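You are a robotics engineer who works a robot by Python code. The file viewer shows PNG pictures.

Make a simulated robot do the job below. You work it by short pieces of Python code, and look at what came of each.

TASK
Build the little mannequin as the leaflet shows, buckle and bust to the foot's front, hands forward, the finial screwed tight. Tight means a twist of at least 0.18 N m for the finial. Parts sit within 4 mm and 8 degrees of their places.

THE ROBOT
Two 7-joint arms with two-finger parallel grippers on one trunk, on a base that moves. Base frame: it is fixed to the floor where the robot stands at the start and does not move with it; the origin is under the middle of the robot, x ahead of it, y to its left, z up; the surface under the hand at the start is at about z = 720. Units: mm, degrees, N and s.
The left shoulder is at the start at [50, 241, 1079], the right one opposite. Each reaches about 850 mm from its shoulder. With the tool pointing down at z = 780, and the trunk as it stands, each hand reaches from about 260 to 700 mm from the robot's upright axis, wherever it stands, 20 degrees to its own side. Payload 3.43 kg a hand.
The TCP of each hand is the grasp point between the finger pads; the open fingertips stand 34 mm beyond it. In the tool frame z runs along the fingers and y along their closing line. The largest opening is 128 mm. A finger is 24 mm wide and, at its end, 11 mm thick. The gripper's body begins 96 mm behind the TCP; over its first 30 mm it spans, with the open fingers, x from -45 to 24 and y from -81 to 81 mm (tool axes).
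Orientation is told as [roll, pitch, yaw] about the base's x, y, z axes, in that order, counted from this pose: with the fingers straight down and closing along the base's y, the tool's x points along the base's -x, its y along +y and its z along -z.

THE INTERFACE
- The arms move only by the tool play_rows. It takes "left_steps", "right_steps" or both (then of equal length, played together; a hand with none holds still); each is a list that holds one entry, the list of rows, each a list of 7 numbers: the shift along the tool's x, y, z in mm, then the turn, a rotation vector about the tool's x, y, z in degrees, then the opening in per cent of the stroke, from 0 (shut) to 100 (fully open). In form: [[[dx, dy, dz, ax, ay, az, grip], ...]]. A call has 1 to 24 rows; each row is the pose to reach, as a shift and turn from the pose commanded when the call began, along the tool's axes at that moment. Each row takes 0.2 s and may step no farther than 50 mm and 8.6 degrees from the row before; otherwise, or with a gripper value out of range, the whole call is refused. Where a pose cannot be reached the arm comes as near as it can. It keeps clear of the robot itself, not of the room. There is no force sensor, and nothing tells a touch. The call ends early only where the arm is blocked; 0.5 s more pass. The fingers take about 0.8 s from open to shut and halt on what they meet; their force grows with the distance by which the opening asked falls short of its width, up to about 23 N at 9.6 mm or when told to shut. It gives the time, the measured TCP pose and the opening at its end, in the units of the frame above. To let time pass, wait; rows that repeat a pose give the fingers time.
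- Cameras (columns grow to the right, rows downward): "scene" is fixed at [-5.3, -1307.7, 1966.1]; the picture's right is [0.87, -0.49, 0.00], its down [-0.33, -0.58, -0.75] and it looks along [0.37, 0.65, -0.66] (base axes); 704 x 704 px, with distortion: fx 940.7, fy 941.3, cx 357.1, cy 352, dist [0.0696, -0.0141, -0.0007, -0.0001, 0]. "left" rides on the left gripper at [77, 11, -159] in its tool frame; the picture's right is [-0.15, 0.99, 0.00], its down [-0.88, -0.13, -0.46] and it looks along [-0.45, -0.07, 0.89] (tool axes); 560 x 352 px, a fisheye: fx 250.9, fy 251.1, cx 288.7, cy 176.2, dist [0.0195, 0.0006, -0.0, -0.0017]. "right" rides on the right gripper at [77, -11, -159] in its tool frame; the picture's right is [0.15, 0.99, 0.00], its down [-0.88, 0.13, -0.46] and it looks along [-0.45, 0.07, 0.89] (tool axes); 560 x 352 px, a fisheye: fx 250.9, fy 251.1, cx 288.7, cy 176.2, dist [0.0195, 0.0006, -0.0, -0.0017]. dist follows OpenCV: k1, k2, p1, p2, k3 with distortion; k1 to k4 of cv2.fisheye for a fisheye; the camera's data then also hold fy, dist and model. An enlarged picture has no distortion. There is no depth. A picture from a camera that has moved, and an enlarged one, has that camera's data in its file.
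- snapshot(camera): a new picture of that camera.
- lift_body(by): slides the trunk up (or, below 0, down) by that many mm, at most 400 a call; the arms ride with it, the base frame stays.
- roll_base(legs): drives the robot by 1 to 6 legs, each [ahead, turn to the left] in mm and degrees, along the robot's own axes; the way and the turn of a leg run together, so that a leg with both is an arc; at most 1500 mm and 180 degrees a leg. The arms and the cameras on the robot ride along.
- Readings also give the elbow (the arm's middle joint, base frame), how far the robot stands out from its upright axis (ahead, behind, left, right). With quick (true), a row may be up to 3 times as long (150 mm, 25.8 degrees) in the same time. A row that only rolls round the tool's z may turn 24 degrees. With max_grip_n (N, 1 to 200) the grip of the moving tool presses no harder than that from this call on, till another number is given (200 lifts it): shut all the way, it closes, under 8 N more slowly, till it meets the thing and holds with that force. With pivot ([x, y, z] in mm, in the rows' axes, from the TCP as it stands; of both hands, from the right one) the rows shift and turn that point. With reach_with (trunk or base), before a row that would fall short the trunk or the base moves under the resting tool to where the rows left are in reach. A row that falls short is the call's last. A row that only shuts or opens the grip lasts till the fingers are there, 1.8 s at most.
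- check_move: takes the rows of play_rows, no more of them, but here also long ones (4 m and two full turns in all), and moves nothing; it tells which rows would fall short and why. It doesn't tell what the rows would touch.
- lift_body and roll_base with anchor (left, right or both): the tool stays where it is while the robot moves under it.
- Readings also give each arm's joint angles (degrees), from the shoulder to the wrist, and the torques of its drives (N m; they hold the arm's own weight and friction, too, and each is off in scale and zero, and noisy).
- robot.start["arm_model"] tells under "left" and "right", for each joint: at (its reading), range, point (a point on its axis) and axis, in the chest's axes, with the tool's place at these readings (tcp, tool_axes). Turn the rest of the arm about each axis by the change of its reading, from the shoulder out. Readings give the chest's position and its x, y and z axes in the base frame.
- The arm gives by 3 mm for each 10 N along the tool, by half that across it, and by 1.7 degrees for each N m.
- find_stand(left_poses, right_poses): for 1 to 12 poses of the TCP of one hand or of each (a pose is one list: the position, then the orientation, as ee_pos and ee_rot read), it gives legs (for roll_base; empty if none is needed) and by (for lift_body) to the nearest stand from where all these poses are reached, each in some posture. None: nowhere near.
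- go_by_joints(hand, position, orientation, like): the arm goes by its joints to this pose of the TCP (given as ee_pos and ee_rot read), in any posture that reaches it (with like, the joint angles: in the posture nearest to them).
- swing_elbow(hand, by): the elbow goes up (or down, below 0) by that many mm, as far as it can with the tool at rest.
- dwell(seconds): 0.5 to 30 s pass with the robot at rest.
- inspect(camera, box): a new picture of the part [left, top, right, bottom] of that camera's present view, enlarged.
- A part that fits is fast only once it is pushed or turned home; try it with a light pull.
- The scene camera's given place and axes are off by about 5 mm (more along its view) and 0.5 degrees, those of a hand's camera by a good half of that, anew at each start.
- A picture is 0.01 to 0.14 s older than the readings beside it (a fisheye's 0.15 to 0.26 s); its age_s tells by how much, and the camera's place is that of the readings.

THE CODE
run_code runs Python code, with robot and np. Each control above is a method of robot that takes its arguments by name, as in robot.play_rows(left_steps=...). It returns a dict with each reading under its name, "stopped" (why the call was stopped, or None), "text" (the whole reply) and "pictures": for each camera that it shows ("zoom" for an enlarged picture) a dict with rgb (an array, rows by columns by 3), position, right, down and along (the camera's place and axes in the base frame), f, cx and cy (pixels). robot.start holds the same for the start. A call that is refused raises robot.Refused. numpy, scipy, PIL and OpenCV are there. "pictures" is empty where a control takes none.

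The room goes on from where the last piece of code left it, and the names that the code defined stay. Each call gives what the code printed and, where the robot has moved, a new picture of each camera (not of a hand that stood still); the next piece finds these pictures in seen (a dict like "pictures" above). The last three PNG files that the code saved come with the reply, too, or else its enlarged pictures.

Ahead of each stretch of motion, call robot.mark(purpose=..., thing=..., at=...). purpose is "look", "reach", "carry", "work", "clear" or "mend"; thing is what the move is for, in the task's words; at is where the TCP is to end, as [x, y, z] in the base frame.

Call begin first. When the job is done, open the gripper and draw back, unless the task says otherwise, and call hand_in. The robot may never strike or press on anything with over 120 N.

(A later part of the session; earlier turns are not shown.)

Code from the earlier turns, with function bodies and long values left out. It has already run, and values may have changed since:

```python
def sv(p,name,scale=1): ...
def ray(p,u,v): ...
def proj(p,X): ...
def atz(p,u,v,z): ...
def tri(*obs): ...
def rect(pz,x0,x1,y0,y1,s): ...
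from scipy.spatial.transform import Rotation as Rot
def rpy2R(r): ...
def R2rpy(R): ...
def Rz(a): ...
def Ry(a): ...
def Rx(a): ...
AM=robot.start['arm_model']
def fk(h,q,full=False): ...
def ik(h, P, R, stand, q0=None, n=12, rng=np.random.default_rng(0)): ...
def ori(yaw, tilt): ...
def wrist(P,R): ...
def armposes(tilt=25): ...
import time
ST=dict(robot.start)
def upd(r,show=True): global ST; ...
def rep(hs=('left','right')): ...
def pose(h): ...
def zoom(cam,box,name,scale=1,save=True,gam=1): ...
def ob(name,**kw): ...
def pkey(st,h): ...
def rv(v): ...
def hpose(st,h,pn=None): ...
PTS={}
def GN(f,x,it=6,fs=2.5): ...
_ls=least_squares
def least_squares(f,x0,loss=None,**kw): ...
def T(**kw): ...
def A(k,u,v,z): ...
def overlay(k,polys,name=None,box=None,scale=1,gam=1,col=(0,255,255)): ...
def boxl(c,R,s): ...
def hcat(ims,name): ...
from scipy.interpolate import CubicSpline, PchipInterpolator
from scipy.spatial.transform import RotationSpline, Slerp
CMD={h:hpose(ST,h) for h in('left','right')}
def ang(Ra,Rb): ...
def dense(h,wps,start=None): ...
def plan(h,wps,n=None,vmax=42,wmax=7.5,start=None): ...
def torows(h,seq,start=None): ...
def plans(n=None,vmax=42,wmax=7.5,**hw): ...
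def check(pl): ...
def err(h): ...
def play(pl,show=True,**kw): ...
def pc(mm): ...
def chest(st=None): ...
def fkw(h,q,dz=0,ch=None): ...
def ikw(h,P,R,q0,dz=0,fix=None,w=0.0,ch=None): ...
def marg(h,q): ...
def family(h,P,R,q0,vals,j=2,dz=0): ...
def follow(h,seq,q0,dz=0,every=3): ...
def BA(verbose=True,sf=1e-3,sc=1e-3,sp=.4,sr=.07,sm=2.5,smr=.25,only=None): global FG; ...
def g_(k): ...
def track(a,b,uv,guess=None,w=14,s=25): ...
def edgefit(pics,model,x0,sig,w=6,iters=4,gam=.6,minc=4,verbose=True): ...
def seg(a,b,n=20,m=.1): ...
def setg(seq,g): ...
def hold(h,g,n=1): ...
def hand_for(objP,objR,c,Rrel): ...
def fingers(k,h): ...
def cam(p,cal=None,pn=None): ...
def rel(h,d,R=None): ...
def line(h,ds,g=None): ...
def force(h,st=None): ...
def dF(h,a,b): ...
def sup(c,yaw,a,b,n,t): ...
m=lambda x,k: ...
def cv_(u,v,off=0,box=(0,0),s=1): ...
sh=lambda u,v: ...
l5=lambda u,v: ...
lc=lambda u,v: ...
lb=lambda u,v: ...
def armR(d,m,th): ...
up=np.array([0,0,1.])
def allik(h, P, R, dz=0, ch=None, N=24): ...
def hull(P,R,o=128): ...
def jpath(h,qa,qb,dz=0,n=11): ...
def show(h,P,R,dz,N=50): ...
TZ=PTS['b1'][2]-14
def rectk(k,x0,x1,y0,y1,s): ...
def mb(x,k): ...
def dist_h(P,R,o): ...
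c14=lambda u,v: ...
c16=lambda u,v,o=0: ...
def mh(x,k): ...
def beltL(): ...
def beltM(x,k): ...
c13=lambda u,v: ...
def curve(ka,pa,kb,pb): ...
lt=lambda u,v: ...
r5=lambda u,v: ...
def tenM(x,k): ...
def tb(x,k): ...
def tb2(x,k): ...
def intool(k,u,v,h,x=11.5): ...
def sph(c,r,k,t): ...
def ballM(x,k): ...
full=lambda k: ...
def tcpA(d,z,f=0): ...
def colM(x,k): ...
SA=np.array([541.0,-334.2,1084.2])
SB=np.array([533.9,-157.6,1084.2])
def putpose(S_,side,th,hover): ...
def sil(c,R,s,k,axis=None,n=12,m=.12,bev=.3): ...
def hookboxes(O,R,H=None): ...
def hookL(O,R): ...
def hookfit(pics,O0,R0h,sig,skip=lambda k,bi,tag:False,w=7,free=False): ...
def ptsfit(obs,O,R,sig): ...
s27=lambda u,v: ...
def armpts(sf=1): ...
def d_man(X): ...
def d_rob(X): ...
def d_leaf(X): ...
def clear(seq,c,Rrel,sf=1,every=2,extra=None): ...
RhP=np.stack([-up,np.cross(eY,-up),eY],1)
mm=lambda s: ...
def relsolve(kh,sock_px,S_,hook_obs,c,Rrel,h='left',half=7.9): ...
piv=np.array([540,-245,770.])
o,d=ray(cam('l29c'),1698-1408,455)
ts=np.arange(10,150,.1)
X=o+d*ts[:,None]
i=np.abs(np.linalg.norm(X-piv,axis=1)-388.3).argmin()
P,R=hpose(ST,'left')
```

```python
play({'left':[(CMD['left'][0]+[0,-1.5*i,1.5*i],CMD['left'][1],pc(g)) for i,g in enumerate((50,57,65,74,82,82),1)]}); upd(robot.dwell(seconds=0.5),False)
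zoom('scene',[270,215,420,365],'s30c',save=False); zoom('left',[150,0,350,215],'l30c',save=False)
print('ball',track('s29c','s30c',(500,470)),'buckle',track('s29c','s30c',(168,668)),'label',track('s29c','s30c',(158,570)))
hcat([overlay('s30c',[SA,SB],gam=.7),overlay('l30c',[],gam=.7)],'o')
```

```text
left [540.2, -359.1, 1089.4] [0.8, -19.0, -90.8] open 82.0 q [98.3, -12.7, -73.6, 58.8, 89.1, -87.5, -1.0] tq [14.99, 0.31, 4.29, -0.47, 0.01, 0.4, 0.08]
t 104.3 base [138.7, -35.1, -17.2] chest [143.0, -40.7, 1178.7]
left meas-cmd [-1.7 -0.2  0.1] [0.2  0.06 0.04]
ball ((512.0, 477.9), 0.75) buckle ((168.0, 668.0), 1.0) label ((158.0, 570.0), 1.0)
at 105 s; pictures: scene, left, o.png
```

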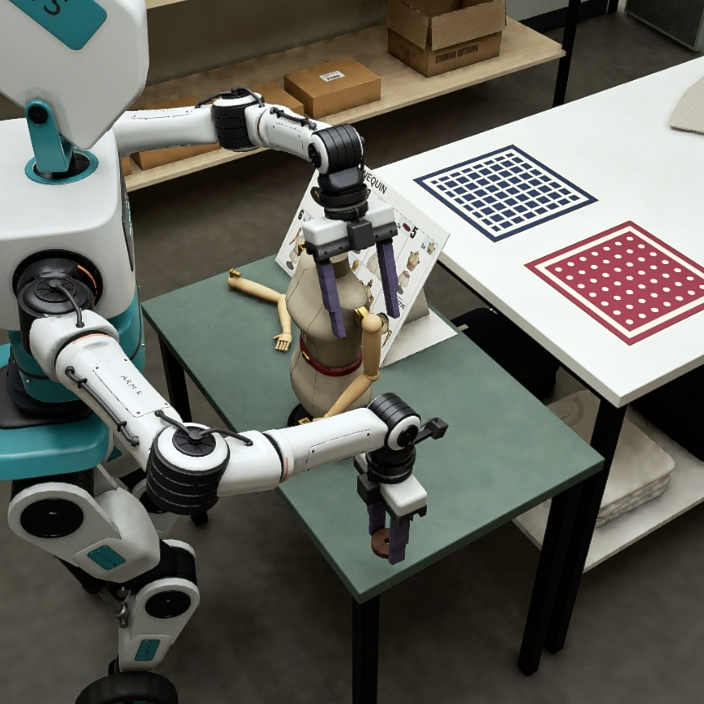

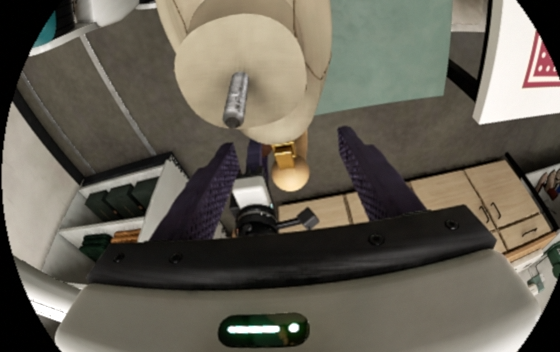

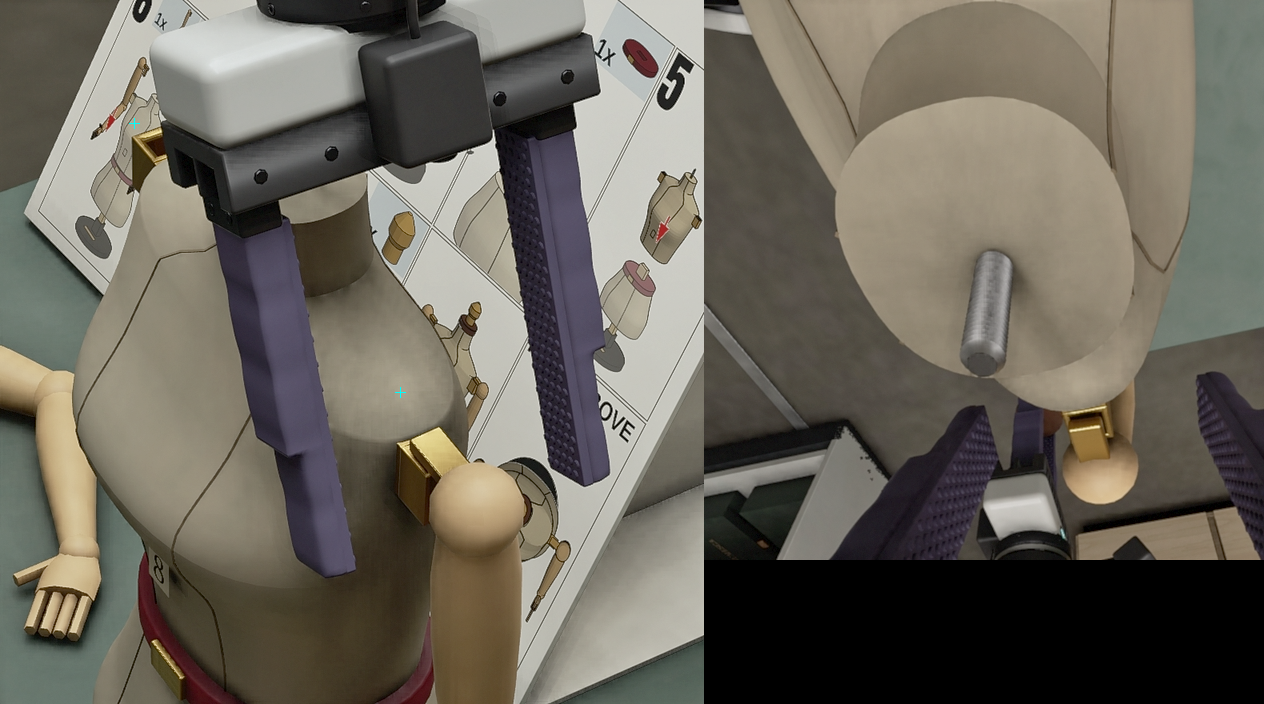

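```python
bB=A('s29',828-560,318,734.7); plB=A('s29',790-560,176,766); tpB=A('s29',891-560,244,760.3); eB=A('s29b',1738-1264,310,732.5); print(bB,plB,tpB,eB)
azB=np.degrees(np.arctan2(*(eB-bB)[1::-1])); print(azB,np.degrees(np.arctan2(*(tpB-plB)[1::-1])))
dB=Rz(azB)@[1,0,0]; thB=16; RB=armR(dB,up,thB); fB=np.cross(up,dB)
def tcpB(d,z,f=0): t=bB+d*dB+f*fB; t[2]=z; return t-33.5*RB[:,2]
PBgr=tcpB(32,TZ+2.5+11.1); PBpre=tcpB(10,790)
Rlean=Rx(4.5); SBl=piv+Rlean@(SB-piv); print('B socket now',SBl)
PBput,RBput=putpose(SB,1,thB,30); PBput=piv+Rlean@(PBput-piv); RBput=Rlean@RBput; print(PBput,R2rpy(RBput))
P0,R0_=CMD['left']; m1=Slerp([0,1],Rot.from_matrix([R0_,RB])); m2=Slerp([0,1],Rot.from_matrix([RB,RBput])); print(ang(R0_,RB),ang(RB,RBput))
go=[(P0+[0,5,120],R0_,50),(np.array([530,-130,1230.]),m1(.2).as_matrix(),50),(np.array([530,60,1080.]),m1(.55).as_matrix(),50),(np.array([540,220,880.]),m1(.9).as_matrix(),50),(PBpre,RB,50),(PBgr,RB,50)]
back=[(PBgr+[0,0,70],RB,0),(np.array([530,150,950.]),m2(.3).as_matrix(),0),(np.array([530,0,1090.]),m2(.75).as_matrix(),0),(PBput+[0,40,15],RBput,0),(PBput,RBput,0)]
print(robot.check_move(left_steps=[torows('left',go+back)])['text'])
q=follow('left',plan('left',go),ST['left_joint angles'],every=4)
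follow('left',plan('left',back,start=(PBgr,RB)),q,every=2)
print('put family'); show('left',PBput,RBput,0,N=80)
```

```text
[557.93 225.82 734.7 ] [554.82 229.27 766.  ] [565.15 208.71 760.3 ] [622.66 125.89 732.5 ]
-57.06764768096828 -63.3325449843141
B socket now [ 533.9  -182.52 1090.09]
[ 533.18 -166.76 1118.62] [ -0.19 -20.5   92.36]
156.57316521907168 98.15955486122714
left hand would fall short: row 1, 3, 4, 5, 6, 7, 8, 9, 10, 11 (row 1: the arm would meet the robot's body; short by 29.0 mm and 0.0 degrees; another posture of the arm reaches the last pose; with reach_with the robot looks for a place from which the rows are in reach)
0 [ 542. -359. 1103.] [100. -13. -73.  58.  90. -88.  -2.] e 0.0 m 10 elb [ 516.    4. 1235.]
4 [ 538. -297. 1222.] [ 112.   -7.  -65.   61.   95. -101.   -6.] e 0.0 m 14 elb [ 513.   38. 1299.]
8 [ 530. -132. 1230.] [ 111.   19.  -60.  101.   98. -109.  -11.] e 0.0 m 6 elb [ 551.  175. 1293.]
12 [ 530.  -19. 1168.] [ 102.   43.  -55.  136.   92. -106.  -31.] e 0.0 m 8 elb [ 540.  299. 1240.]
16 [ 530.   73. 1067.] [ 74.  93. -55. 164.  66. -67. -70.] e 0.0 m -20 elb [ 356.  471. 1190.]
20 [535. 167. 967.] [  74.  128. -114.  149.    7.   -1.  -98.] e 0.0 m -5 elb [ 171.  469. 1220.]
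24 [542. 234. 848.] [ 106.  125. -150.  110.   -7.   37. -125.] e 0.0 m -3 elb [ 186.  469. 1114.]
28 [558. 226. 742.] [ 138.  127. -180.   85.  -12.   47. -136.] e 0.0 m -33 elb [ 229.  443. 1025.]
0 [558. 226. 756.] [ 135.  126. -177.   89.  -11.   46. -136.] e 0.0 m -30 elb [ 227.  449. 1036.]
2 [556. 222. 838.] [ 112.  121. -156.  106.   -7.   39. -132.] e 0.0 m -9 elb [ 215.  473. 1105.]
4 [539. 188. 901.] [  76.  117. -118.  129.  -18.   21. -112.] e 0.0 m 15 elb [ 225.  483. 1200.]
6 [530. 148. 953.] [ 27. 122. -63. 144. -34.   8. -78.] e 0.1 m 0 elb [ 285.  452. 1317.]
8 [ 530.  103. 1007.] [  4. 145. -20. 147. -25.  11. -58.] e 0.0 m -3 elb [ 319.  350. 1429.]
10 [ 530.   55. 1053.] [ -0. 163.   5. 138. -15.  28. -46.] e 0.0 m -16 elb [ 310.  255. 1475.]
12 [ 530.   -2. 1091.] [ -6. 177.  20. 121.  -9.  49. -39.] e 0.0 m -30 elb [ 312.  168. 1485.]
14 [ 532.  -60. 1119.] [-14. 190.  27. 100.  -7.  71. -36.] e 0.0 m -43 elb [ 330.   86. 1469.]
16 [ 533. -137. 1132.] [-26. 203.  29.  74.  -6.  89. -34.] e 0.0 m -56 elb [ 356.   11. 1425.]
18 [ 533. -167. 1119.] [-30. 207.  29.  67.  -6.  91. -32.] e 0.0 m -60 elb [ 364.  -11. 1405.]
put family
   [ 140.  -15. -131.   67.  152.  -95.  163.] m 8 elb [ 426.   25. 1396.]
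   [ 140.  -15. -131.   67.  -28.   95.  -17.] m 8 elb [ 426.   25. 1396.]
   [ 128.   -8. -113.   67.  -47.  104.   -6.] m 11 elb [ 478.   45. 1360.]
at 105 s; pictures: scene
```

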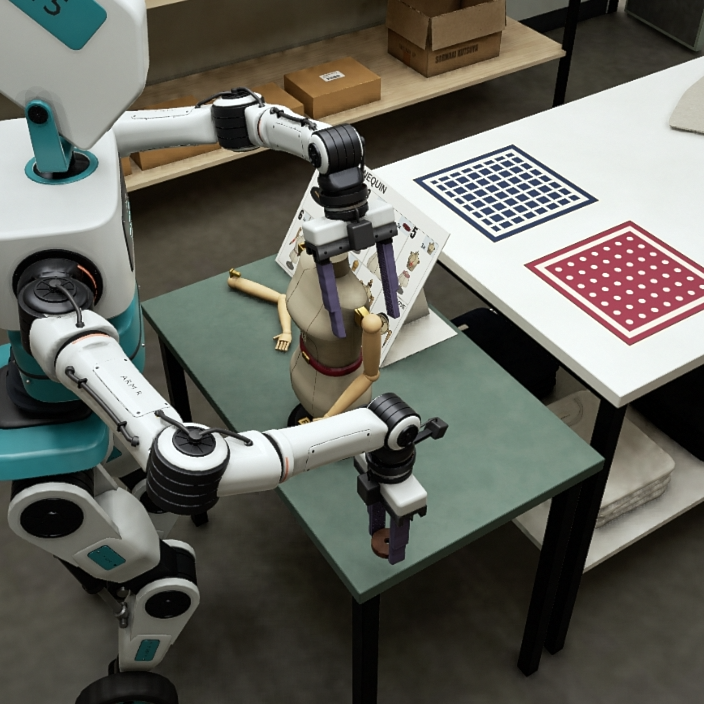

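```python
c0,C0=chest()
def stand(dh,dz=0,fw=0):
    return c0+[0,0,dz]+Rz(dh)@C0[:,0]*fw,Rz(dh)@C0
def asnow(P,R,ch):
    c,C=ch; M=C0@C.T; return c0+M@(np.array(P)-c),M@R
def best(h,P,R,ch,N=30):
    o=allik(h,P,R,0,ch,N); o=[q for q in o if marg(h,q)>3]
    out=[]
    for sg in(1,-1):
        oo=[q for q in o if q[5]*sg>0]
        if oo: q=max(oo,key=lambda q:marg(h,q)); out.append((q.round(0).astype(int).tolist(),round(marg(h,q))))
    return out
Pf=np.array([537.5,-246,1190.]); Pfp=np.array([622,-52,765.])
for dh,dz in [(0,0),(-10,0),(-10,45),(-18,0),(-18,45)]:
    ch=stand(dh,dz); print('==',dh,dz)
    for nm,h,P,R in [('Bpick','left',PBgr,RB),('Bput','left',PBput,RBput),('finpick','left',Pfp,ori(-40,0)),('screw','left',Pf,ori(0,0)),('collar','right',Pf,ori(-120,0))]:
        Pn,Rn=asnow(P,R,ch); t=robot.find_stand(**{h+'_poses':[[float(a) for a in np.r_[Pn,R2rpy(Rn)]]]})
        print(nm,best(h,P,R,ch,16),t['legs'],t['by'])
```

```text
== 0 0
Bpick [([-28, 17, 36, 85, -71, 73, -104], 38), ([-28, 17, 36, 85, 109, -73, 76], 38)] [] 0.0
Bput [] [[0.0, -90.0], [75.0, 0.0], [0.0, 90.0]] 0.0
finpick [([61, 30, -82, 90, -115, 83, -143], 29), ([61, 30, -82, 90, 65, -83, 37], 32)] [] 0.0
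screw [([136, -11, -115, 55, -35, 94, -106], 12), ([136, -11, -115, 55, 145, -94, 74], 12)] [[0.0, -45.0], [106.1, 0.0], [0.0, 45.0]] 0.0
collar [([143, 15, -121, 82, -39, 89, -26], 26), ([143, 15, -121, 82, 141, -89, 154], 18)] [[75.0, 0.0], [0.0, 15.0]] 0.0
== -10 0
Bpick [([-34, 11, 48, 85, -69, 78, -107], 32), ([5, 80, -95, 85, -118, -72, -4], 43)] [] 0.0
Bput [] [] 0.0
finpick [([56, 44, -78, 100, -116, 82, -137], 33), ([56, 44, -78, 100, 64, -82, 43], 33)] [] 0.0
screw [([135, 4, -111, 69, -43, 94, -95], 21), ([135, 4, -111, 69, 137, -94, 85], 21)] [[0.0, -15.0]] 0.0
collar [([142, 1, -122, 70, -32, 89, -35], 24), ([142, 1, -122, 70, 148, -89, 145], 16)] [[0.0, 30.0]] 0.0
== -10 45
Bpick [([-30, 12, 47, 74, -70, 79, -115], 35), ([10, 71, -103, 74, -115, -76, -3], 39)] [] -100.0
Bput [] [] 0.0
finpick [([52, 42, -80, 95, -119, 77, -139], 33), ([52, 42, -80, 95, 61, -77, 41], 38)] [] 0.0
screw [([130, 6, -109, 76, -48, 89, -91], 26), ([130, 6, -109, 76, 132, -89, 89], 26)] [[0.0, -90.0], [75.0, 0.0], [0.0, 90.0]] 0.0
collar [([140, 3, -123, 77, -35, 82, -33], 24), ([140, 3, -123, 77, 145, -82, 147], 19)] [[75.0, 0.0], [0.0, 15.0]] -100.0
== -18 0
Bpick [([-38, 6, 57, 83, -67, 81, -110], 28), ([-3, 79, -100, 83, -109, -85, -8], 30)] [] 0.0
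Bput [] [] 0.0
finpick [([52, 56, -77, 108, -115, 79, -133], 36), ([52, 56, -77, 108, 65, -79, 47], 36)] [] 0.0
screw [([134, 15, -107, 79, -48, 95, -86], 20), ([134, 15, -107, 79, 132, -95, 94], 20)] [[0.0, -90.0], [75.0, 0.0], [0.0, 90.0]] 0.0
collar [([140, -10, -123, 59, -28, 91, -43], 13), ([140, -10, -123, 59, 152, -91, 137], 12)] [[75.0, 0.0], [0.0, 30.0]] 0.0
== -18 45
Bpick [([-35, 8, 54, 71, -66, 82, -118], 31), ([-32, 68, -59, 71, -123, -76, -1], 34)] [] -100.0
Bput [] [] 0.0
finpick [([49, 53, -79, 102, -119, 74, -134], 38), ([49, 53, -79, 102, 61, -74, 46], 41)] [] 0.0
screw [([130, 18, -107, 85, -53, 91, -83], 24), ([130, 18, -107, 85, 127, -91, 97], 24)] [] 0.0
collar [([139, -8, -124, 66, -30, 83, -40], 15), ([139, -8, -124, 66, 150, -83, 140], 14)] [[0.0, 30.0]] -100.0
at 105 s; pictures: scene
```

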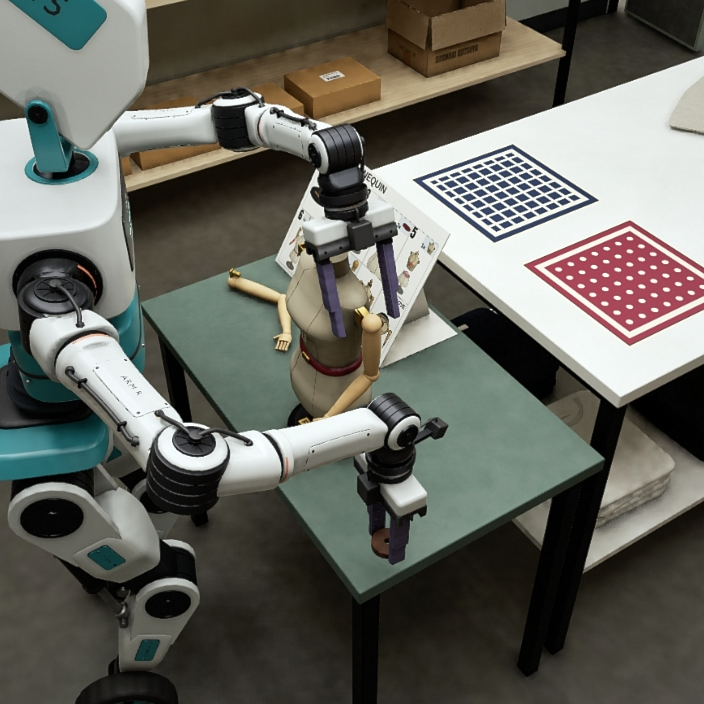

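```python
def probe(h,P,R,ch,via=()):
    Pn,Rn=asnow(P,R,ch); t=robot.check_move(**{h+'_steps':[torows(h,[(np.array(v[0],float),v[1],50) for v in via]+[(Pn,Rn,50)])]})['text']; return t[:230]
P0,R0_=CMD['left']
for z in (60,90,120):
    for y in (5,25,45): print(z,y,robot.check_move(left_steps=[torows('left',[(P0+[0,0,25],R0_,50),(P0+[0,y,z],R0_,50)])])['text'][:110])
via=[(P0+[0,10,50],R0_),([540,-150,1200],ori(-30,-10))]
for dh,dz in [(0,0),(0,45),(-8,0),(-8,45),(-14,0),(-14,45)]:
    ch=stand(dh,dz); print('==',dh,dz)
    print(' Bput',probe('left',PBput,RBput,ch,via+[([540,-150,1150],ori(30,-10))]))
    print(' screw',probe('left',Pf,ori(0,0),ch,via))
    print(' collar',probe('right',Pf,ori(-130,0),ch,[([480,-500,1100],ori(-160,0))]))
```

```text
60 5 every row is in reach
60 25 every row is in reach
60 45 every row is in reach
90 5 every row is in reach
90 25 every row is in reach
90 45 every row is in reach
120 5 left hand would fall short: row 2 (row 2: the arm would meet the robot's body; short by 30.0 mm and 0.0 degree
120 25 every row is in reach
120 45 every row is in reach
== 0 0
 Bput left hand would fall short: row 4 (row 4: joint 6, 7 at its end (1 is at the shoulder); short by 2.0 mm and 6.0 degrees; another posture of the arm reaches the last pose; with reach_with the robot looks for a place from which the 
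 screw every row is in reach
 collar right hand would fall short: row 2 (row 2: the arm would meet the other arm; short by 153.0 mm and 17.0 degrees; no clear posture reaches the last pose from here; it does with the base 100.0 mm ahead and 0.0 to the left and the tr
== 0 45
 Bput every row is in reach
 screw every row is in reach
 collar right hand would fall short: row 2 (row 2: the arm would meet the other arm; short by 150.0 mm and 17.0 degrees; no clear posture reaches the last pose from here; it does with the base 100.0 mm ahead and 0.0 to the left and the tr
== -8 0
 Bput every row is in reach
 screw every row is in reach
 collar right hand would fall short: row 2 (row 2: the arm would meet the other arm; short by 212.0 mm and 24.0 degrees; no clear posture reaches the last pose from here; it does with the base 100.0 mm ahead and 0.0 to the left and the tr
== -8 45
 Bput every row is in reach
 screw every row is in reach
 collar right hand would fall short: row 2 (row 2: the arm would meet the other arm; short by 207.0 mm and 25.0 degrees; no clear posture reaches the last pose from here; it does with the base 200.0 mm ahead and 0.0 to the left; with reac
== -14 0
 Bput every row is in reach
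 screw every row is in reach
 collar right hand would fall short: row 2 (row 2: the arm would meet the other arm; short by 259.0 mm and 31.0 degrees; no clear posture reaches the last pose from here; it does with the base 100.0 mm ahead and 0.0 to the left and the tr
== -14 45
 Bput every row is in reach
 screw every row is in reach
 collar right hand would fall short: row 2 (row 2: the arm would meet the other arm; short by 252.0 mm and 30.0 degrees; no clear posture reaches the last pose from here; it does with the base 200.0 mm ahead and 0.0 to the left; with reac
at 105 s; pictures: scene
```

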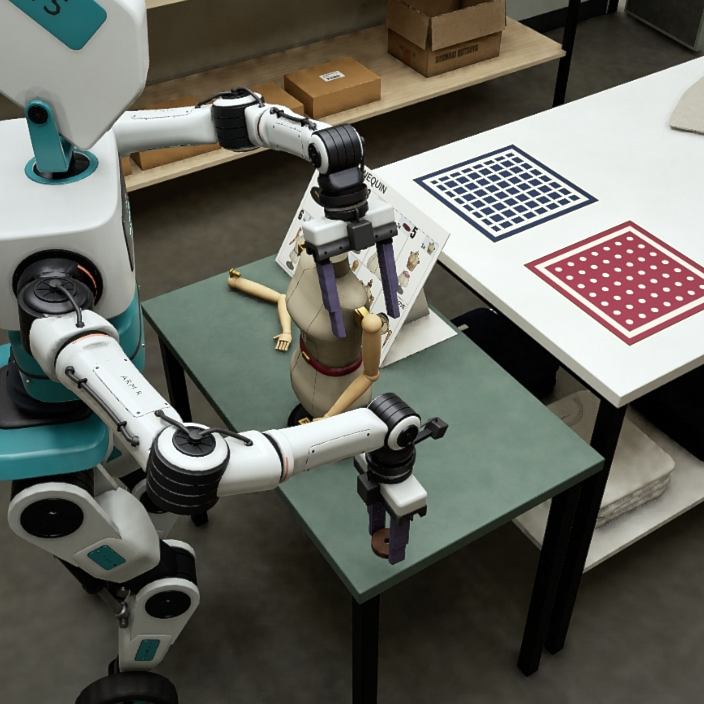

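```python
chB=stand(-8,45)
def fam(h,P,R,q0,vals,ch,j=2):
    q=np.array(q0,float); out=[]
    for v in vals:
        q,e=ikw(h,P,R,q,0,(j,v),ch=ch); out.append(q.copy()); print(q.round(0),round(e,1),'m',round(marg(h,q)),fkw(h,q,0,ch)[2][3].round(0))
    return out
print('put'); qp=fam('left',PBput+[0,50,20],RBput,[128,-8,-113,67,-47,104,-6],[-125,-110,-95,-80],chB)
print('pick low'); ql=fam('left',PBgr+[0,0,90],RB,[-30,12,47,74,-70,79,-115],[60,45,30,15,0],chB)
print('pick high'); qh=fam('left',PBgr+[0,0,90],RB,[10,71,-103,74,-115,-76,-3],[-130,-100,-70,-40],chB)
hkB_R=RB.T@np.stack([dB,fB,up],1); hkB_c=RB.T@(bB-3.2*dB+25.3*up-PBgr)
def d_rob(X):
    Q=(Rz(25.2)@(X-[144,-40,0]).T).T; return np.linalg.norm(np.maximum(np.abs(Q[:,:2])-[135,170],0),axis=1)
for nm,qa in [('low',ql[2]),('high',qh[1])]:
    print(nm); seq=[fkw('left',qa+(qp[1]-qa)*s,0,chB)[:2]+(0,) for s in np.linspace(0,1,11)]; clear(seq,hkB_c,hkB_R,sf=-1,every=1)
```

```text
put
[ 138.    8. -125.   92.  -41.   91.   -2.] 0.0 m 22 [ 498.   87. 1445.]
[ 126.   14. -110.   92.  -53.  101.    7.] 0.0 m 14 [ 541.   99. 1398.]
[114.  16. -95.  92. -62. 111.  13.] 0.0 m 4 [ 571.   99. 1346.]
[102.  16. -80.  92. -71. 122.  19.] 0.0 m -7 [ 587.   89. 1290.]
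pick low
[-26.   4.  60.  95. -82.  90. -95.] 0.0 m 25 [193. 243. 942.]
[ -41.   15.   45.   95.  -64.   72. -101.] 0.0 m 25 [166. 317. 989.]
[ -55.   32.   30.   95.  -37.   54. -116.] 0.0 m 11 [ 183.  398. 1061.]
[ -68.   55.   15.   95.    7.   48. -149.] 0.0 m -2 [ 263.  454. 1141.]
[ -75.   78.   -0.   95.   45.   58. -175.] 0.0 m -9 [ 368.  455. 1188.]
pick high
[  42.   88. -130.   95. -119.  -69.   -4.] 0.0 m 17 [ 428.  434. 1198.]
[  13.   89. -100.   95. -120.  -68.   -4.] 0.0 m 44 [ 425.  435. 1197.]
[ -16.   89.  -70.   95. -121.  -67.   -4.] 0.0 m 43 [ 422.  437. 1197.]
[ -45.   88.  -40.   95. -122.  -67.   -3.] 0.0 m 21 [ 417.  439. 1197.]
low
0 [558. 226. 832.] hand [564. -12. 825.] tab 90 man 137 rob 218 leaf 94 | grip man 341 rob 223 leaf 120
1 [578.  94. 861.] hand [ 547. -130.  935.] tab 119 man 45 rob 226 leaf 130 | grip man 212 rob 154 leaf 104
2 [579. -26. 922.] hand [ 498. -208. 1051.] tab 181 man -41 rob 238 leaf 187 | grip man 124 rob 139 leaf 107
3 [ 552. -121.  996.] hand [ 421. -247. 1149.] tab 256 man -72 rob 191 leaf 254 | grip man 17 rob 158 leaf 120
4 [ 503. -185. 1062.] hand [ 328. -255. 1208.] tab 322 man -15 rob 110 leaf 335 | grip man -32 rob 177 leaf 138
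5 [ 445. -217. 1103.] hand [ 238. -241. 1218.] tab 362 man 52 rob 23 leaf 409 | grip man -41 rob 171 leaf 187
6 [ 399. -225. 1113.] hand [ 172. -216. 1182.] tab 371 man 99 rob -13 leaf 452 | grip man -51 rob 130 leaf 251
7 [ 384. -214. 1101.] hand [ 148. -189. 1109.] tab 329 man 110 rob -13 leaf 456 | grip man -51 rob 113 leaf 318
8 [ 408. -192. 1088.] hand [ 180. -162. 1024.] tab 272 man 87 rob -13 leaf 426 | grip man 4 rob 127 leaf 334
9 [ 464. -161. 1095.] hand [ 272. -135.  956.] tab 223 man 46 rob 9 leaf 369 | grip man 27 rob 163 leaf 326
10 [ 533. -117. 1139.] hand [409. -98. 936.] tab 204 man 31 rob 117 leaf 282 | grip man 41 rob 173 leaf 316
high
0 [558. 226. 832.] hand [564. -12. 825.] tab 90 man 137 rob 218 leaf 94 | grip man 341 rob 223 leaf 120
1 [608. 166. 788.] hand [626. -71. 771.] tab 37 man 165 rob 275 leaf 23 | grip man 344 rob 203 leaf 57
2 [650.  93. 766.] hand [ 667. -143.  738.] tab 3 man 68 rob 297 leaf -8 | grip man 268 rob 194 leaf 14
3 [678.  14. 766.] hand [ 681. -221.  728.] tab -8 man 52 rob 324 leaf -6 | grip man 194 rob 205 leaf 2
4 [689. -63. 788.] hand [ 665. -294.  738.] tab 1 man 42 rob 351 leaf -10 | grip man 141 rob 232 leaf 4
5 [ 681. -128.  828.] hand [ 623. -349.  760.] tab 25 man 90 rob 368 leaf 44 | grip man 87 rob 259 leaf 35
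6 [ 658. -172.  880.] hand [ 564. -371.  789.] tab 55 man 48 rob 366 leaf 104 | grip man 36 rob 273 leaf 75
7 [ 626. -191.  938.] hand [ 501. -353.  817.] tab 85 man -22 rob 309 leaf 162 | grip man 2 rob 269 leaf 128
8 [ 593. -184. 1000.] hand [ 449. -295.  846.] tab 114 man -79 rob 238 leaf 202 | grip man -12 rob 248 leaf 192
9 [ 562. -156. 1065.] hand [ 419. -206.  882.] tab 150 man -6 rob 172 leaf 236 | grip man -5 rob 214 leaf 259
10 [ 533. -117. 1139.] hand [409. -98. 936.] tab 204 man 31 rob 117 leaf 282 | grip man 41 rob 173 leaf 316
at 105 s; pictures: none, as the robot has not moved
```

```python
from scipy.optimize import minimize
def fkv(h,Q,ch):
    m=AM[h]; N=len(Q); R=np.tile(np.eye(3),(N,1,1)); t=np.zeros((N,3)); el=None
    for i in range(7):
        a=np.array(m['axis'][i]); a=a/np.linalg.norm(a); p=np.array(m['point'][i])
        if i==3: el=R@p+t
        if i==5: wr=R@p+t
        K=np.array([[0,-a[2],a[1]],[a[2],0,-a[0]],[-a[1],a[0],0]]); th=np.radians(Q[:,i]-m['at'][i])[:,None,None]
        Ri=np.eye(3)+np.sin(th)*K+(1-np.cos(th))*(K@K)
        t=np.einsum('nij,nj->ni',R,p-Ri@p)+t; R=R@Ri
    c,C=ch; return (R@np.array(m['tcp'])+t)@C.T+c,C@R@np.array(m['tool_axes']).T,el@C.T+c,wr@C.T+c
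LEAN=Rx(4.5)
def d_man2(X):
    Y=(X-piv)@LEAN+piv; Y=np.where((X[:,2]>775)[:,None],Y,X); d=d_man(Y)
    K=armpts(1); Ka=SA+(RhP@K[:,:3].T).T
    return np.minimum(d,(np.linalg.norm(Y[:,None]-Ka[None],axis=2)-K[:,3]).min(1))
GH=np.array([[x,y,34,3] for x in(-12,12) for y in(-33,33)]+[[0,y,-30,14] for y in(-25,25)]+[[x,y,-108,14] for x in(-33,12) for y in(-70,0,70)]+[[85,11,-170,28],[0,0,-170,50],[0,0,-236,55]],float)
def pathopt(h,qa,qb,ch,K,want=35,nk=4,init=None,w0=(.12,.88)):
    lim=np.array(AM[h]['range']); ts=np.linspace(0,1,nk+2); ss=np.linspace(0,1,36); B=CubicSpline(ts,np.eye(nk+2),bc_type='natural')(ss)
    ramp=np.clip(np.minimum(ss/w0[0],(1-ss)/(1-w0[1])),0,1)[:,None]
    def parts(x):
        Q=B@np.r_[[qa],x.reshape(nk,7),[qb]]; P,R,el,wr=fkv(h,Q,ch)
        X=(P[:,None]+np.einsum('nij,kj->nki',R,K[:,:3])); X=np.concatenate([X,el[:,None],(el+wr)[:,None]/2],1); rad=np.r_[K[:,3],55,45]; F=X.reshape(-1,3); sh_=X.shape[:2]
        over=(F[:,1]<300)&(F[:,0]>340); D=np.stack([np.where(over,F[:,2]-TZ-35,200),d_man2(F),d_leaf(F),d_rob(F)]).reshape((4,)+sh_)-rad
        D[3,:,-2:]=200
        return Q,P,R,D
    def res(x):
        Q,P,R,D=parts(x); m=np.minimum(Q-lim[:,0],lim[:,1]-Q)
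        dR=np.linalg.norm((R[1:]-R[:-1]).reshape(-1,9),axis=1)*40.5
        return np.r_[(np.diff(Q,axis=0)*.35).ravel(),np.diff(P,axis=0).ravel()/10,dR*1.2,np.diff(Q,2,axis=0).ravel()*.5,(np.maximum(0,want*ramp-D.min(2).T)*.6).ravel(),(np.maximum(0,18*ramp-m)*1.).ravel()]
    x0=(init if init is not None else qa+(qb-qa)*ts[1:-1,None]).ravel()
    s=_ls(res,x0,max_nfev=40,x_scale=10.,diff_step=None); Q,P,R,D=parts(s.x)
    print('cost',round(s.cost),'len',round(np.linalg.norm(np.diff(P,axis=0),axis=1).sum()),'turn',round(sum(ang(a,b) for a,b in zip(R,R[1:]))))
    for i in range(0,36,4): print(P[i].round(0),Q[i].round(0),'m',round(marg(h,Q[i])),D[:,i].min(1).round(0))
    return Q,P,R
Kb=armpts(-1); Kb=np.c_[hkB_c+(hkB_R@Kb[:,:3].T).T,Kb[:,3]]; KB=np.r_[Kb,GH]
qa_h,_=ikw('left',PBgr+[0,0,50],RB,[10,71,-103,74,-115,-76,-3],0,(2,-90),ch=chB)
qa_l,_=ikw('left',PBgr+[0,0,50],RB,[-55,32,30,95,-37,54,-116],0,(2,32),ch=chB)
t0=time.time()
viaq=lambda P,R,q: ikw('left',P,R,q,ch=chB)[0]
print('high'); PH=pathopt('left',qa_h,qp[1],chB,KB,init=np.array([qa_h+[5,10,0,25,5,25,0],[40,85,-90,125,-100,10,0],[80,60,-90,125,-80,55,0],[112,35,-100,115,-60,90,5]],float))
print('low'); PL=pathopt('left',qa_l,qp[1],chB,KB,init=np.array([[-40,50,10,120,-20,45,-120],[10,70,-30,130,-20,55,-80],[70,60,-70,130,-40,75,-40],[112,35,-100,115,-50,95,-5]],float))
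print(time.time()-t0)
```

```text
high
cost 427 len 536 turn 106
[558. 226. 792.] [   3.   81.  -90.   87. -121.  -69.   -3.] m 43 [ 14. 206.  74. 200.]
[547. 162. 823.] [   8.   89.  -88.  105. -121.  -51.   -6.] m 39 [ 33. 145. 105. 174.]
[548.  95. 847.] [  19.   92.  -87.  119. -117.  -29.   -8.] m 25 [ 38.  86. 121. 132.]
[565.  31. 868.] [  36.   89.  -86.  126. -107.   -0.  -10.] m 18 [ 35.  37. 123. 124.]
[572.  -5. 899.] [ 57.  83. -87. 127. -97.  30.  -8.] m 17 [ 34.  45. 141. 138.]
[575. -12. 944.] [ 79.  74. -92. 125. -88.  57.  -4.] m 19 [ 44.  35. 163. 155.]
[ 573.  -36. 1003.] [ 97.  59. -97. 119. -78.  75.   4.] m 25 [ 77.  40. 194. 163.]
[ 562.  -71. 1060.] [ 111.   42. -102.  111.  -69.   86.    9.] m 29 [111.  62. 227. 148.]
[ 548.  -98. 1107.] [ 120.   25. -107.  100.  -59.   95.    9.] m 20 [142.  53. 257. 132.]
low
cost 570 len 826 turn 108
[558. 226. 792.] [ -44.   24.   32.   87.  -49.   63. -114.] m 22 [ 14. 206.  74. 200.]
[644. 187. 868.] [-33.  35.  34.  94. -64.  65. -88.] m 33 [ 80. 120.  50. 200.]
[707. 135. 961.] [-16.  45.  30.  99. -75.  71. -63.] m 44 [145. 127.  51. 200.]
[ 732.   80. 1070.] [ 10.  54.  18. 101. -80.  82. -41.] m 33 [145.  99.  91. 200.]
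[ 704.   34. 1175.] [ 40.  60.  -1. 104. -78.  91. -21.] m 24 [145.  56. 179. 200.]
[ 635.   -7. 1240.] [ 71.  61. -26. 108. -70.  97.  -5.] m 18 [145.  38. 271. 200.]
[ 565.  -46. 1247.] [ 98.  56. -53. 111. -62.  97.   7.] m 18 [145.  40. 330. 148.]
[ 525.  -75. 1216.] [117.  45. -79. 110. -57.  97.  12.] m 18 [280.  37. 341. 131.]
[ 523.  -99. 1172.] [125.  28. -98. 102. -54.  99.  11.] m 16 [211.  51. 313. 114.]
7.252883195877075
at 105 s; pictures: none, as the robot has not moved
```

```python
import inspect as _ins
r=robot.snapshot(camera='scene'); from PIL import Image
Image.fromarray(r['pictures']['scene']['rgb']).save('sc.png')
r=robot.snapshot(camera='left'); Image.fromarray(r['pictures']['left']['rgb']).save('lf.png')
import dis
print(GH.shape, KB.shape); print(GH)
print(qa_h,qa_l,qp)
print(PBgr,R2rpy(RB),PBput,R2rpy(RBput))
print(chB)
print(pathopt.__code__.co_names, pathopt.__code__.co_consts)
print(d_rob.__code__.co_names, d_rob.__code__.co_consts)
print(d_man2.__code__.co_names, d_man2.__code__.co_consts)
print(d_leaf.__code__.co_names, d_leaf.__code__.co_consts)
```

```text
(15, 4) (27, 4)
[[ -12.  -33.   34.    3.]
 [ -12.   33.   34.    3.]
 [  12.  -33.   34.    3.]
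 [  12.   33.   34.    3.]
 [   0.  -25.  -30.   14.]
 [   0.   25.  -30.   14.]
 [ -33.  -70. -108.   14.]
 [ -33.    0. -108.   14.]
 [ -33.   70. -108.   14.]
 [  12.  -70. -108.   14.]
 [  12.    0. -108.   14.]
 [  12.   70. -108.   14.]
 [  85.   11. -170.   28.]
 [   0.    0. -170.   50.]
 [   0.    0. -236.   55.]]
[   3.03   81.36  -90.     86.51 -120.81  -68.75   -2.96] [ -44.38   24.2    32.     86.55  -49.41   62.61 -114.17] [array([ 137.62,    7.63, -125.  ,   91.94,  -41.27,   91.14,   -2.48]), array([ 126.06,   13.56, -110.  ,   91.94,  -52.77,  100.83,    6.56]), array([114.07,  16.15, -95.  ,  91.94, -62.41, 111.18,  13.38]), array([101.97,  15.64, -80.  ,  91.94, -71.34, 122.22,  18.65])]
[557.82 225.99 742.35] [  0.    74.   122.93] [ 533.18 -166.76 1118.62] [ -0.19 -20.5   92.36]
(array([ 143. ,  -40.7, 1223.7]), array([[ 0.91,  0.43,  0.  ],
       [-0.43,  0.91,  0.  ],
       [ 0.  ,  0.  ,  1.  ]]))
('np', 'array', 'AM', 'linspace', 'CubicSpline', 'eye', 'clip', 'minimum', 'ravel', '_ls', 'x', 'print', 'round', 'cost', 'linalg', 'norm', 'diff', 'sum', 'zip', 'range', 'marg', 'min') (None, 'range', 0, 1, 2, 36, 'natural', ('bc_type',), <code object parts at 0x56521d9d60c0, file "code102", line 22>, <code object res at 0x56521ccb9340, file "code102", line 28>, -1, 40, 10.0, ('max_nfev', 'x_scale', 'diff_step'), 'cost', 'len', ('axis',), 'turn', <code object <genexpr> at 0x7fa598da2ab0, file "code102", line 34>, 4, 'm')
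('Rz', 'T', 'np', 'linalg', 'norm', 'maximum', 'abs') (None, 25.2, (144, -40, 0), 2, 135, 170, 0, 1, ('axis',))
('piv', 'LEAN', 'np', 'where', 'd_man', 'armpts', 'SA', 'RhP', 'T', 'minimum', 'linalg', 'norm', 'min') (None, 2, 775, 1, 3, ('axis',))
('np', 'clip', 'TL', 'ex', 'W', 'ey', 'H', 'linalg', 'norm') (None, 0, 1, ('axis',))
at 105 s; pictures: sc.png, lf.png
```

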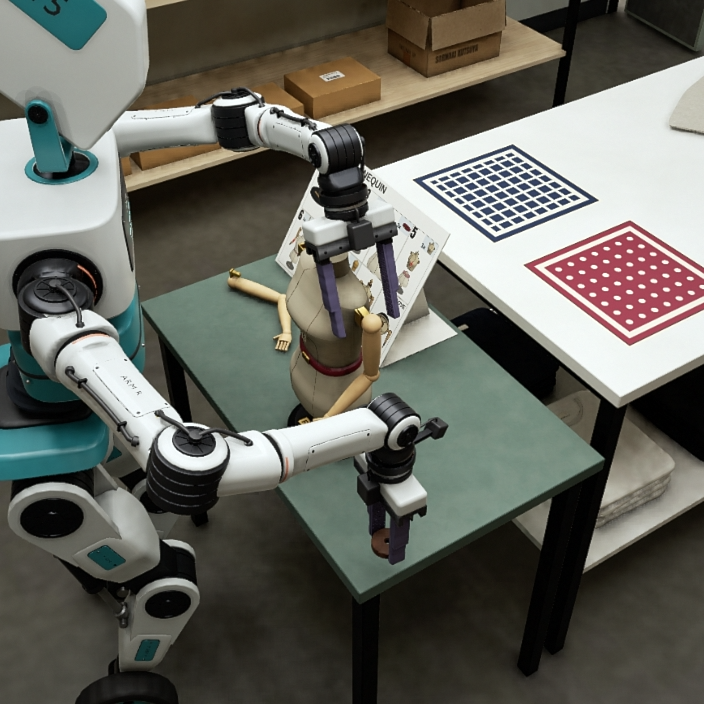

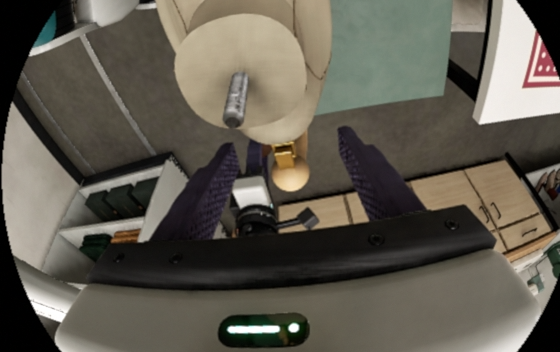

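```python
q0=np.array(ST['left_joint angles'])
print(fkw('left',q0)[0], fkw('left',q0,ch=chB)[0])
GW=GH.copy(); GW[:4,1]*=52/33; GW[4:6,1]*=50/25
for dh,dz in [(0,0),(0,20),(0,45),(-2,45),(-4,45),(-8,45)]:
    P,R=fkw('left',q0,ch=stand(dh,dz))[:2]
    X=P+GW[:,:3]@R.T
    print(dh,dz,P.round(),np.round(d_man2(X)-GW[:,3]))
Ppre=PBgr+np.array([0,0,60])-RB[:,2]*10
for nm,qq in (('h',qa_h),('l',qa_l)):
    res=ikw('left',Ppre,RB,qq,ch=chB); print(nm,res)
```

```text
[ 540.06 -360.08 1090.1 ] [ 491.74 -412.23 1135.1 ]
0 0 [ 540. -360. 1090.] [ 37.  33.  31.  37.  44.  43.  96.  74.  99.  65.  31.  69.  54.  46. 100.]
0 20 [ 540. -360. 1110.] [ 37.  33.  40.  37.  58.  57. 105.  86. 109.  74.  47.  79.  70.  66. 120.]
0 45 [ 540. -360. 1135.] [ 46.  44.  46.  44.  70.  73. 121. 104. 124.  91.  69.  95.  92.  90. 145.]
-2 45 [ 529. -374. 1135.] [ 57.  37.  53.  31.  84.  72. 133. 114. 128. 101.  75.  95.  87.  93. 146.]
-4 45 [ 517. -387. 1135.] [ 71.  36.  63.  22.  90.  67. 146. 124. 135. 112.  84.  99.  84.  98. 148.]
-8 45 [ 492. -412. 1135.] [101.  51.  89.  28. 106.  68. 172. 149. 153. 137. 107. 112.  83. 112. 156.]
h (array([   2.26,   83.83,  -90.49,   88.5 , -120.77,  -70.08,   -3.21]), np.float64(0.0008328357947891151))
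l (array([ -46.77,   24.37,   33.89,   88.54,  -48.54,   63.17, -113.24]), np.float64(0.0007386720769173498))
at 105 s; pictures: none, as the robot has not moved
```

```python
import time
t0=time.time()
qh=ikw('left',Ppre,RB,qa_h,ch=chB)[0]; ql=ikw('left',Ppre,RB,qa_l,ch=chB)[0]
GP1=pathopt('left',q0,qh,chB,GH)
print(time.time()-t0)
GP2=pathopt('left',q0,ql,chB,GH)
print(time.time()-t0)
```

```text
cost 1902 len 1390 turn 180
[ 492. -412. 1135.] [ 98. -13. -74.  59.  89. -87.  -1.] m 10 [341.  29. 385. 200.]
[ 683. -357. 1070.] [ 82.   1. -63.  62.  61. -84. -26.] m 24 [268.  44. 260. 200.]
[ 761. -220.  940.] [ 59.  19. -59.  83.  33. -82. -38.] m 33 [135.  55.  74. 200.]
[648. -96. 849.] [ 34.  41. -67. 118.   7. -78. -31.] m 26 [ 43.  73.  69. 132.]
[601.  -8. 849.] [ 22.  64. -76. 132. -20. -62. -19.] m 12 [ 43. 135. 105.  52.]
[692. 127. 836.] [ 26.  82. -84. 116. -48. -40.  -7.] m 28 [ 33. 273.   6. 186.]
[752. 308. 836.] [ 28.  91. -91.  95. -74. -37.   8.] m 49 [ 63. 426.  22. 200.]
[733. 366. 837.] [ 24.  91. -96.  83. -96. -49.  16.] m 51 [145. 498.  47. 200.]
[646. 302. 809.] [  13.   87.  -94.   83. -111.  -62.    9.] m 53 [ 28. 469.  40. 200.]
2.1532816886901855
cost 1961 len 1629 turn 200
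[ 492. -412. 1135.] [ 98. -13. -74.  59.  89. -87.  -1.] m 10 [341.  29. 385. 200.]
[ 637. -388. 1078.] [ 92.  -9. -76.  54.  68. -85. -15.] m 14 [276.  40. 312. 200.]
[ 781. -289. 1058.] [ 86.   6. -77.  61.  50. -83. -35.] m 29 [253.  80. 154. 200.]
[ 897.  -95. 1057.] [ 79.  34. -76.  81.  34. -78. -54.] m 37 [251. 174.  51. 200.]
[906. 175. 965.] [ 60.  69. -78.  96.  13. -59. -55.] m 48 [145. 300.  23. 200.]
[771. 372. 872.] [ 27.  97. -77. 105. -10. -38. -41.] m 39 [145. 458.  60. 200.]
[674. 311. 835.] [-10. 102. -57. 117. -30. -41. -38.] m 27 [ 45. 399.  25. 200.]
[634. 147. 828.] [-37.  85. -24. 124. -43. -39. -55.] m 20 [ 37. 283.  50. 167.]
[653. 146. 820.] [-47.  53.   9. 109. -48.   8. -86.] m 19 [ 34. 312.  28. 200.]
3.8392293453216553
at 105 s; pictures: none, as the robot has not moved
```

```python
P0,R0=fkw('left',q0,ch=chB)[:2]
print(P0,R2rpy(R0))
def trace(h,seq,q,ch,K=GH,every=1):
    out=[]
    for i,s in enumerate(seq):
        P,R=s[0],s[1]
        q,e=ikw(h,P,R,q,ch=ch)
        X=P+K[:,:3]@R.T
        cl=[(d_man2(X)-K[:,3]).min(),(d_leaf(X)-K[:,3]).min(),(X[:,2]-TZ-K[:,3]).min(),(d_rob(X)-K[:,3]).min()]
        if i%every==0 or i==len(seq)-1: print(i,P.round(),np.round(R2rpy(R)),q.round(),'e%.1f'%e,'m',round(marg(h,q)) ,np.round(cl))
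        out.append(q)
    return out
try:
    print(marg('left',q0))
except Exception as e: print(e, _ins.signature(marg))
wps=[(np.array([520,-330,1235.]),ori(-110,-8)),(np.array([560,-100,1230.]),ori(-155,15)),(np.array([570,120,1050.]),ori(-205,48)),(np.array([556,225,870.]),ori(-232,70)),(Ppre,RB)]
sq=plan('left',wps,start=(P0,R0))
print(len(sq))
Q=trace('left',sq,q0,chB,every=2)
```

```text
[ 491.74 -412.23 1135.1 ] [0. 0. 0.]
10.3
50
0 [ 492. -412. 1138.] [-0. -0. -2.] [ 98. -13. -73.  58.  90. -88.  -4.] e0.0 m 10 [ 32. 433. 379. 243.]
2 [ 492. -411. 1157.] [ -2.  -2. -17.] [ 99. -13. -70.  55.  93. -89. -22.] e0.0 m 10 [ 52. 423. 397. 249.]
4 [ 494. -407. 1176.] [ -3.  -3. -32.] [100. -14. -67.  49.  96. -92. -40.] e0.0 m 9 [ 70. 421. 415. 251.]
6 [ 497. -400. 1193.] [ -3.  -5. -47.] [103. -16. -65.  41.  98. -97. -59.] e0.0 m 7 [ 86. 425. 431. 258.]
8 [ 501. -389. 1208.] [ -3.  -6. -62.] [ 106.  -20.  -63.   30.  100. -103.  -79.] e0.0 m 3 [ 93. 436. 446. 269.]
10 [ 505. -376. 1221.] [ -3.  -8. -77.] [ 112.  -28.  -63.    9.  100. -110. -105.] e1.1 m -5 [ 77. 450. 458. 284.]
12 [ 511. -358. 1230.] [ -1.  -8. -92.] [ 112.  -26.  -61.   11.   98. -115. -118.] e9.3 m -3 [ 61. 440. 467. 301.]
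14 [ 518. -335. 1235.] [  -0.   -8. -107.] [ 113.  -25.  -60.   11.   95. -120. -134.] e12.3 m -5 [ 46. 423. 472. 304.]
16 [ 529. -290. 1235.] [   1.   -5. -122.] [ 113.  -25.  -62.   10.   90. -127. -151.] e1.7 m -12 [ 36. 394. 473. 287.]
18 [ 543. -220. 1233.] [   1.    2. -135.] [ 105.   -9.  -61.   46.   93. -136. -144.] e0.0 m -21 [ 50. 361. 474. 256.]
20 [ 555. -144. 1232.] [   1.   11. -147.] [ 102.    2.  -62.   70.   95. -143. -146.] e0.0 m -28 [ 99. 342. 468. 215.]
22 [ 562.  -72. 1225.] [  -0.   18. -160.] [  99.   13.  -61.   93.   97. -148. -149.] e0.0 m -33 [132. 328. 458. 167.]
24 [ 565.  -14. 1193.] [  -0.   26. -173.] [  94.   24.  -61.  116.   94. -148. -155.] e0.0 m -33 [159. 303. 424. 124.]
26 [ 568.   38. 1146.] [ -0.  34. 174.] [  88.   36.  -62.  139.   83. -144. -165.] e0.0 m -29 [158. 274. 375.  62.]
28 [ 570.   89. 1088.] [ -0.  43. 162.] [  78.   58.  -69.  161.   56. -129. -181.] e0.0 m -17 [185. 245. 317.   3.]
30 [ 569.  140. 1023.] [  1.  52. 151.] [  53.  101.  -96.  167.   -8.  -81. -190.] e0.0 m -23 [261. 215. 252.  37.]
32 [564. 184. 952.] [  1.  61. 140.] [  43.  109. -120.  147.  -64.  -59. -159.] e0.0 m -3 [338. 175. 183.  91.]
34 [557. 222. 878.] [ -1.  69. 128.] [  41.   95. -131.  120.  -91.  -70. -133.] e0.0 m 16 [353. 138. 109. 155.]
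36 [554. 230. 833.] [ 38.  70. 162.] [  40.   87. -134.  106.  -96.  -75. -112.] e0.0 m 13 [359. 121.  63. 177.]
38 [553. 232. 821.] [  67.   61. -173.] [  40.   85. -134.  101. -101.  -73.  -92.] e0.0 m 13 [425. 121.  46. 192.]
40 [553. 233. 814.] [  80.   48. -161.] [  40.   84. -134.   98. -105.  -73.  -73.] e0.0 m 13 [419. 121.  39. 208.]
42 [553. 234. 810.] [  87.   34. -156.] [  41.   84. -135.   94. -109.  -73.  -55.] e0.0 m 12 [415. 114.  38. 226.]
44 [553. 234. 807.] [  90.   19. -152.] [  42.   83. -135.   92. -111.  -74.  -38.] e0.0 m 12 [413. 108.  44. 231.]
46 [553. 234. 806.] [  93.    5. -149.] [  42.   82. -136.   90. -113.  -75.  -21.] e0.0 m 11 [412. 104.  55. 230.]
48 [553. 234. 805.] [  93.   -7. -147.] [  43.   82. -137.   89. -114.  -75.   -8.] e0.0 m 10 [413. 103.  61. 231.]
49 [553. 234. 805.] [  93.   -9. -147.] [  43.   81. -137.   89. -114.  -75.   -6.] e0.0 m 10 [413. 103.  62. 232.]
at 105 s; pictures: none, as the robot has not moved
```

```python
R0=np.diag([-1.,1,-1])
import types
used={}
def names(co):
    s=set(i.argval for i in dis.get_instructions(co) if i.opname=='LOAD_GLOBAL')
    for c in co.co_consts:
        if isinstance(c,types.CodeType): s|=names(c)
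    return s
G=globals()
for k,v in list(G.items()):
    if isinstance(v,types.FunctionType) and v.__code__.co_filename.startswith('code'):
        for n in names(v.__code__):
            if n in G and not isinstance(G[n],(types.FunctionType,types.ModuleType,type)): used.setdefault(n,[]).append(k)
print(used)
print(R2rpy(CMD['left'][1]), R2rpy(ori(-90,-19)), R2rpy(RB))
```

```text
{'robot': ['zoom', 'check', 'play', 'probe'], 'ST': ['zoom', 'upd', 'rep', 'pose', 'chest', 'force', 'beltL', 'relsolve'], 'Z': ['zoom', 'cam', 'BA', 'g_', 'fingers', 'rectk', 'intool'], 'ex': ['rect', 'd_leaf'], 'TL': ['rect', 'd_leaf'], 'ey': ['rect', 'd_leaf'], 'tt': ['m'], 'R0': ['rpy2R', 'R2rpy', 'ori', 'f'], 'AM': ['fk', 'ik', 'marg', 'allik', 'fkv', 'pathopt'], 'LOG': ['upd'], 'OBS': ['ob', 'BA'], 'PN': ['hpose', 'BA'], 'MN': ['cam'], 'CAL': ['cam', 'BA'], 'PTS': ['BA'], 'FG': ['BA', 'fingers'], 'FO': ['BA'], 'EXTRA': ['BA'], 'GR': ['dense', 'play', 'line'], 'CMD': ['dense', 'torows', 'err', 'play', 'hold', 'rel', 'line'], 'htop': ['hipsL', 'mh'], 'FC': ['dist_h'], 'belt_c': ['beltL'], 'bt': ['beltL', 'beltM'], 'belt_R': ['beltL'], 'TY': ['curve'], 'TC': ['curve'], 'TZ': ['tb', 'clear', 'pathopt', 'trace'], 'tbt': ['torL', 'tb2'], 'Rr': ['tb2'], 'bl': ['full'], 'bA': ['tcpA'], 'fA': ['tcpA'], 'dA': ['tcpA'], 'RA': ['tcpA'], 'eY': ['putpose'], 'up': ['putpose'], 'HK': ['hookboxes', 'hookfit'], 'SB': ['d_man'], 'SA': ['d_man', 'd_man2'], 'W': ['d_leaf'], 'H': ['d_leaf'], 'mid': ['mm'], 'MY': ['relsolve'], 'RB': ['tcpB'], 'bB': ['tcpB'], 'dB': ['tcpB'], 'fB': ['tcpB'], 'c0': ['stand', 'asnow'], 'C0': ['stand', 'asnow'], 'RhP': ['d_man2'], 'piv': ['d_man2'], 'LEAN': ['d_man2'], 'chB': ['viaq']}
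[  0.87 -19.19 -90.86] [  0. -19. -90.] [  0.    74.   122.93]
at 105 s; pictures: none, as the robot has not moved
```

```python
Ps,Rs=fkw('left',q0,ch=chB)[:2]
print(Ps,R2rpy(Rs))
wps=[(np.array([520,-330,1235.]),ori(-110,-8)),(np.array([560,-100,1230.]),ori(-155,15)),(np.array([570,120,1050.]),ori(-205,48)),(np.array([556,225,870.]),ori(-232,70)),(Ppre,RB)]
sq=plan('left',wps,start=(Ps,Rs))
print(len(sq))
Qs=trace('left',sq,q0,chB,every=2)
```

```text
[ 491.74 -412.23 1135.1 ] [  0.74 -19.2  -98.84]
27
0 [ 494. -406. 1147.] [   1.  -18. -100.] [100. -13. -73.  58.  90. -90.  -2.] e0.0 m 10 [ 32. 439. 388. 243.]
2 [ 510. -363. 1215.] [  -0.  -12. -105.] [ 108.  -13.  -69.   49.   96. -102.  -13.] e0.0 m 10 [ 87. 432. 457. 245.]
4 [ 529. -293. 1235.] [   0.   -4. -116.] [ 110.   -5.  -69.   57.   99. -112.  -22.] e0.0 m 3 [ 49. 397. 477. 235.]
6 [ 543. -226. 1234.] [   1.    2. -129.] [ 109.    4.  -69.   71.  100. -118.  -32.] e0.0 m -3 [ 47. 366. 476. 212.]
8 [ 553. -161. 1232.] [   0.    9. -143.] [ 108.   13.  -68.   85.  101. -123.  -41.] e0.0 m -8 [ 91. 347. 474. 188.]
10 [ 560.  -96. 1230.] [  -0.   15. -156.] [ 108.   23.  -66.  101.  101. -126.  -51.] e0.0 m -11 [114. 338. 471. 159.]
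12 [ 564.  -37. 1209.] [   0.   23. -168.] [ 105.   34.  -64.  119.   98. -126.  -60.] e0.0 m -11 [135. 323. 450. 114.]
14 [ 567.   16. 1168.] [  1.  31. 180.] [  99.   50.  -61.  139.   91. -120.  -72.] e0.1 m -5 [163. 294. 409.  57.]
16 [ 569.   66. 1114.] [  1.  39. 168.] [  86.   76.  -58.  157.   76. -102.  -92.] e0.0 m -13 [204. 257. 357.  41.]
18 [ 570.  118. 1052.] [  0.  48. 155.] [  70.  119.  -81.  164.   41.  -51. -113.] e0.0 m -20 [250. 220. 298.  98.]
20 [566. 168. 987.] [ -0.  56. 144.] [  75.  134. -118.  149.    8.   -9. -123.] e0.1 m -5 [306. 186. 236. 141.]
22 [560. 209. 916.] [  0.  66. 134.] [  90.  135. -139.  124.   -1.   22. -132.] e0.0 m 8 [334. 153. 169. 189.]
24 [554. 231. 838.] [ -0.  72. 125.] [ 111.  131. -159.   99.   -3.   44. -140.] e0.0 m -12 [414. 117.  93. 224.]
26 [553. 234. 805.] [ -0.  74. 123.] [ 120.  131. -167.   89.   -4.   51. -142.] e0.0 m -20 [413. 103.  62. 232.]
at 105 s; pictures: none, as the robot has not moved
```

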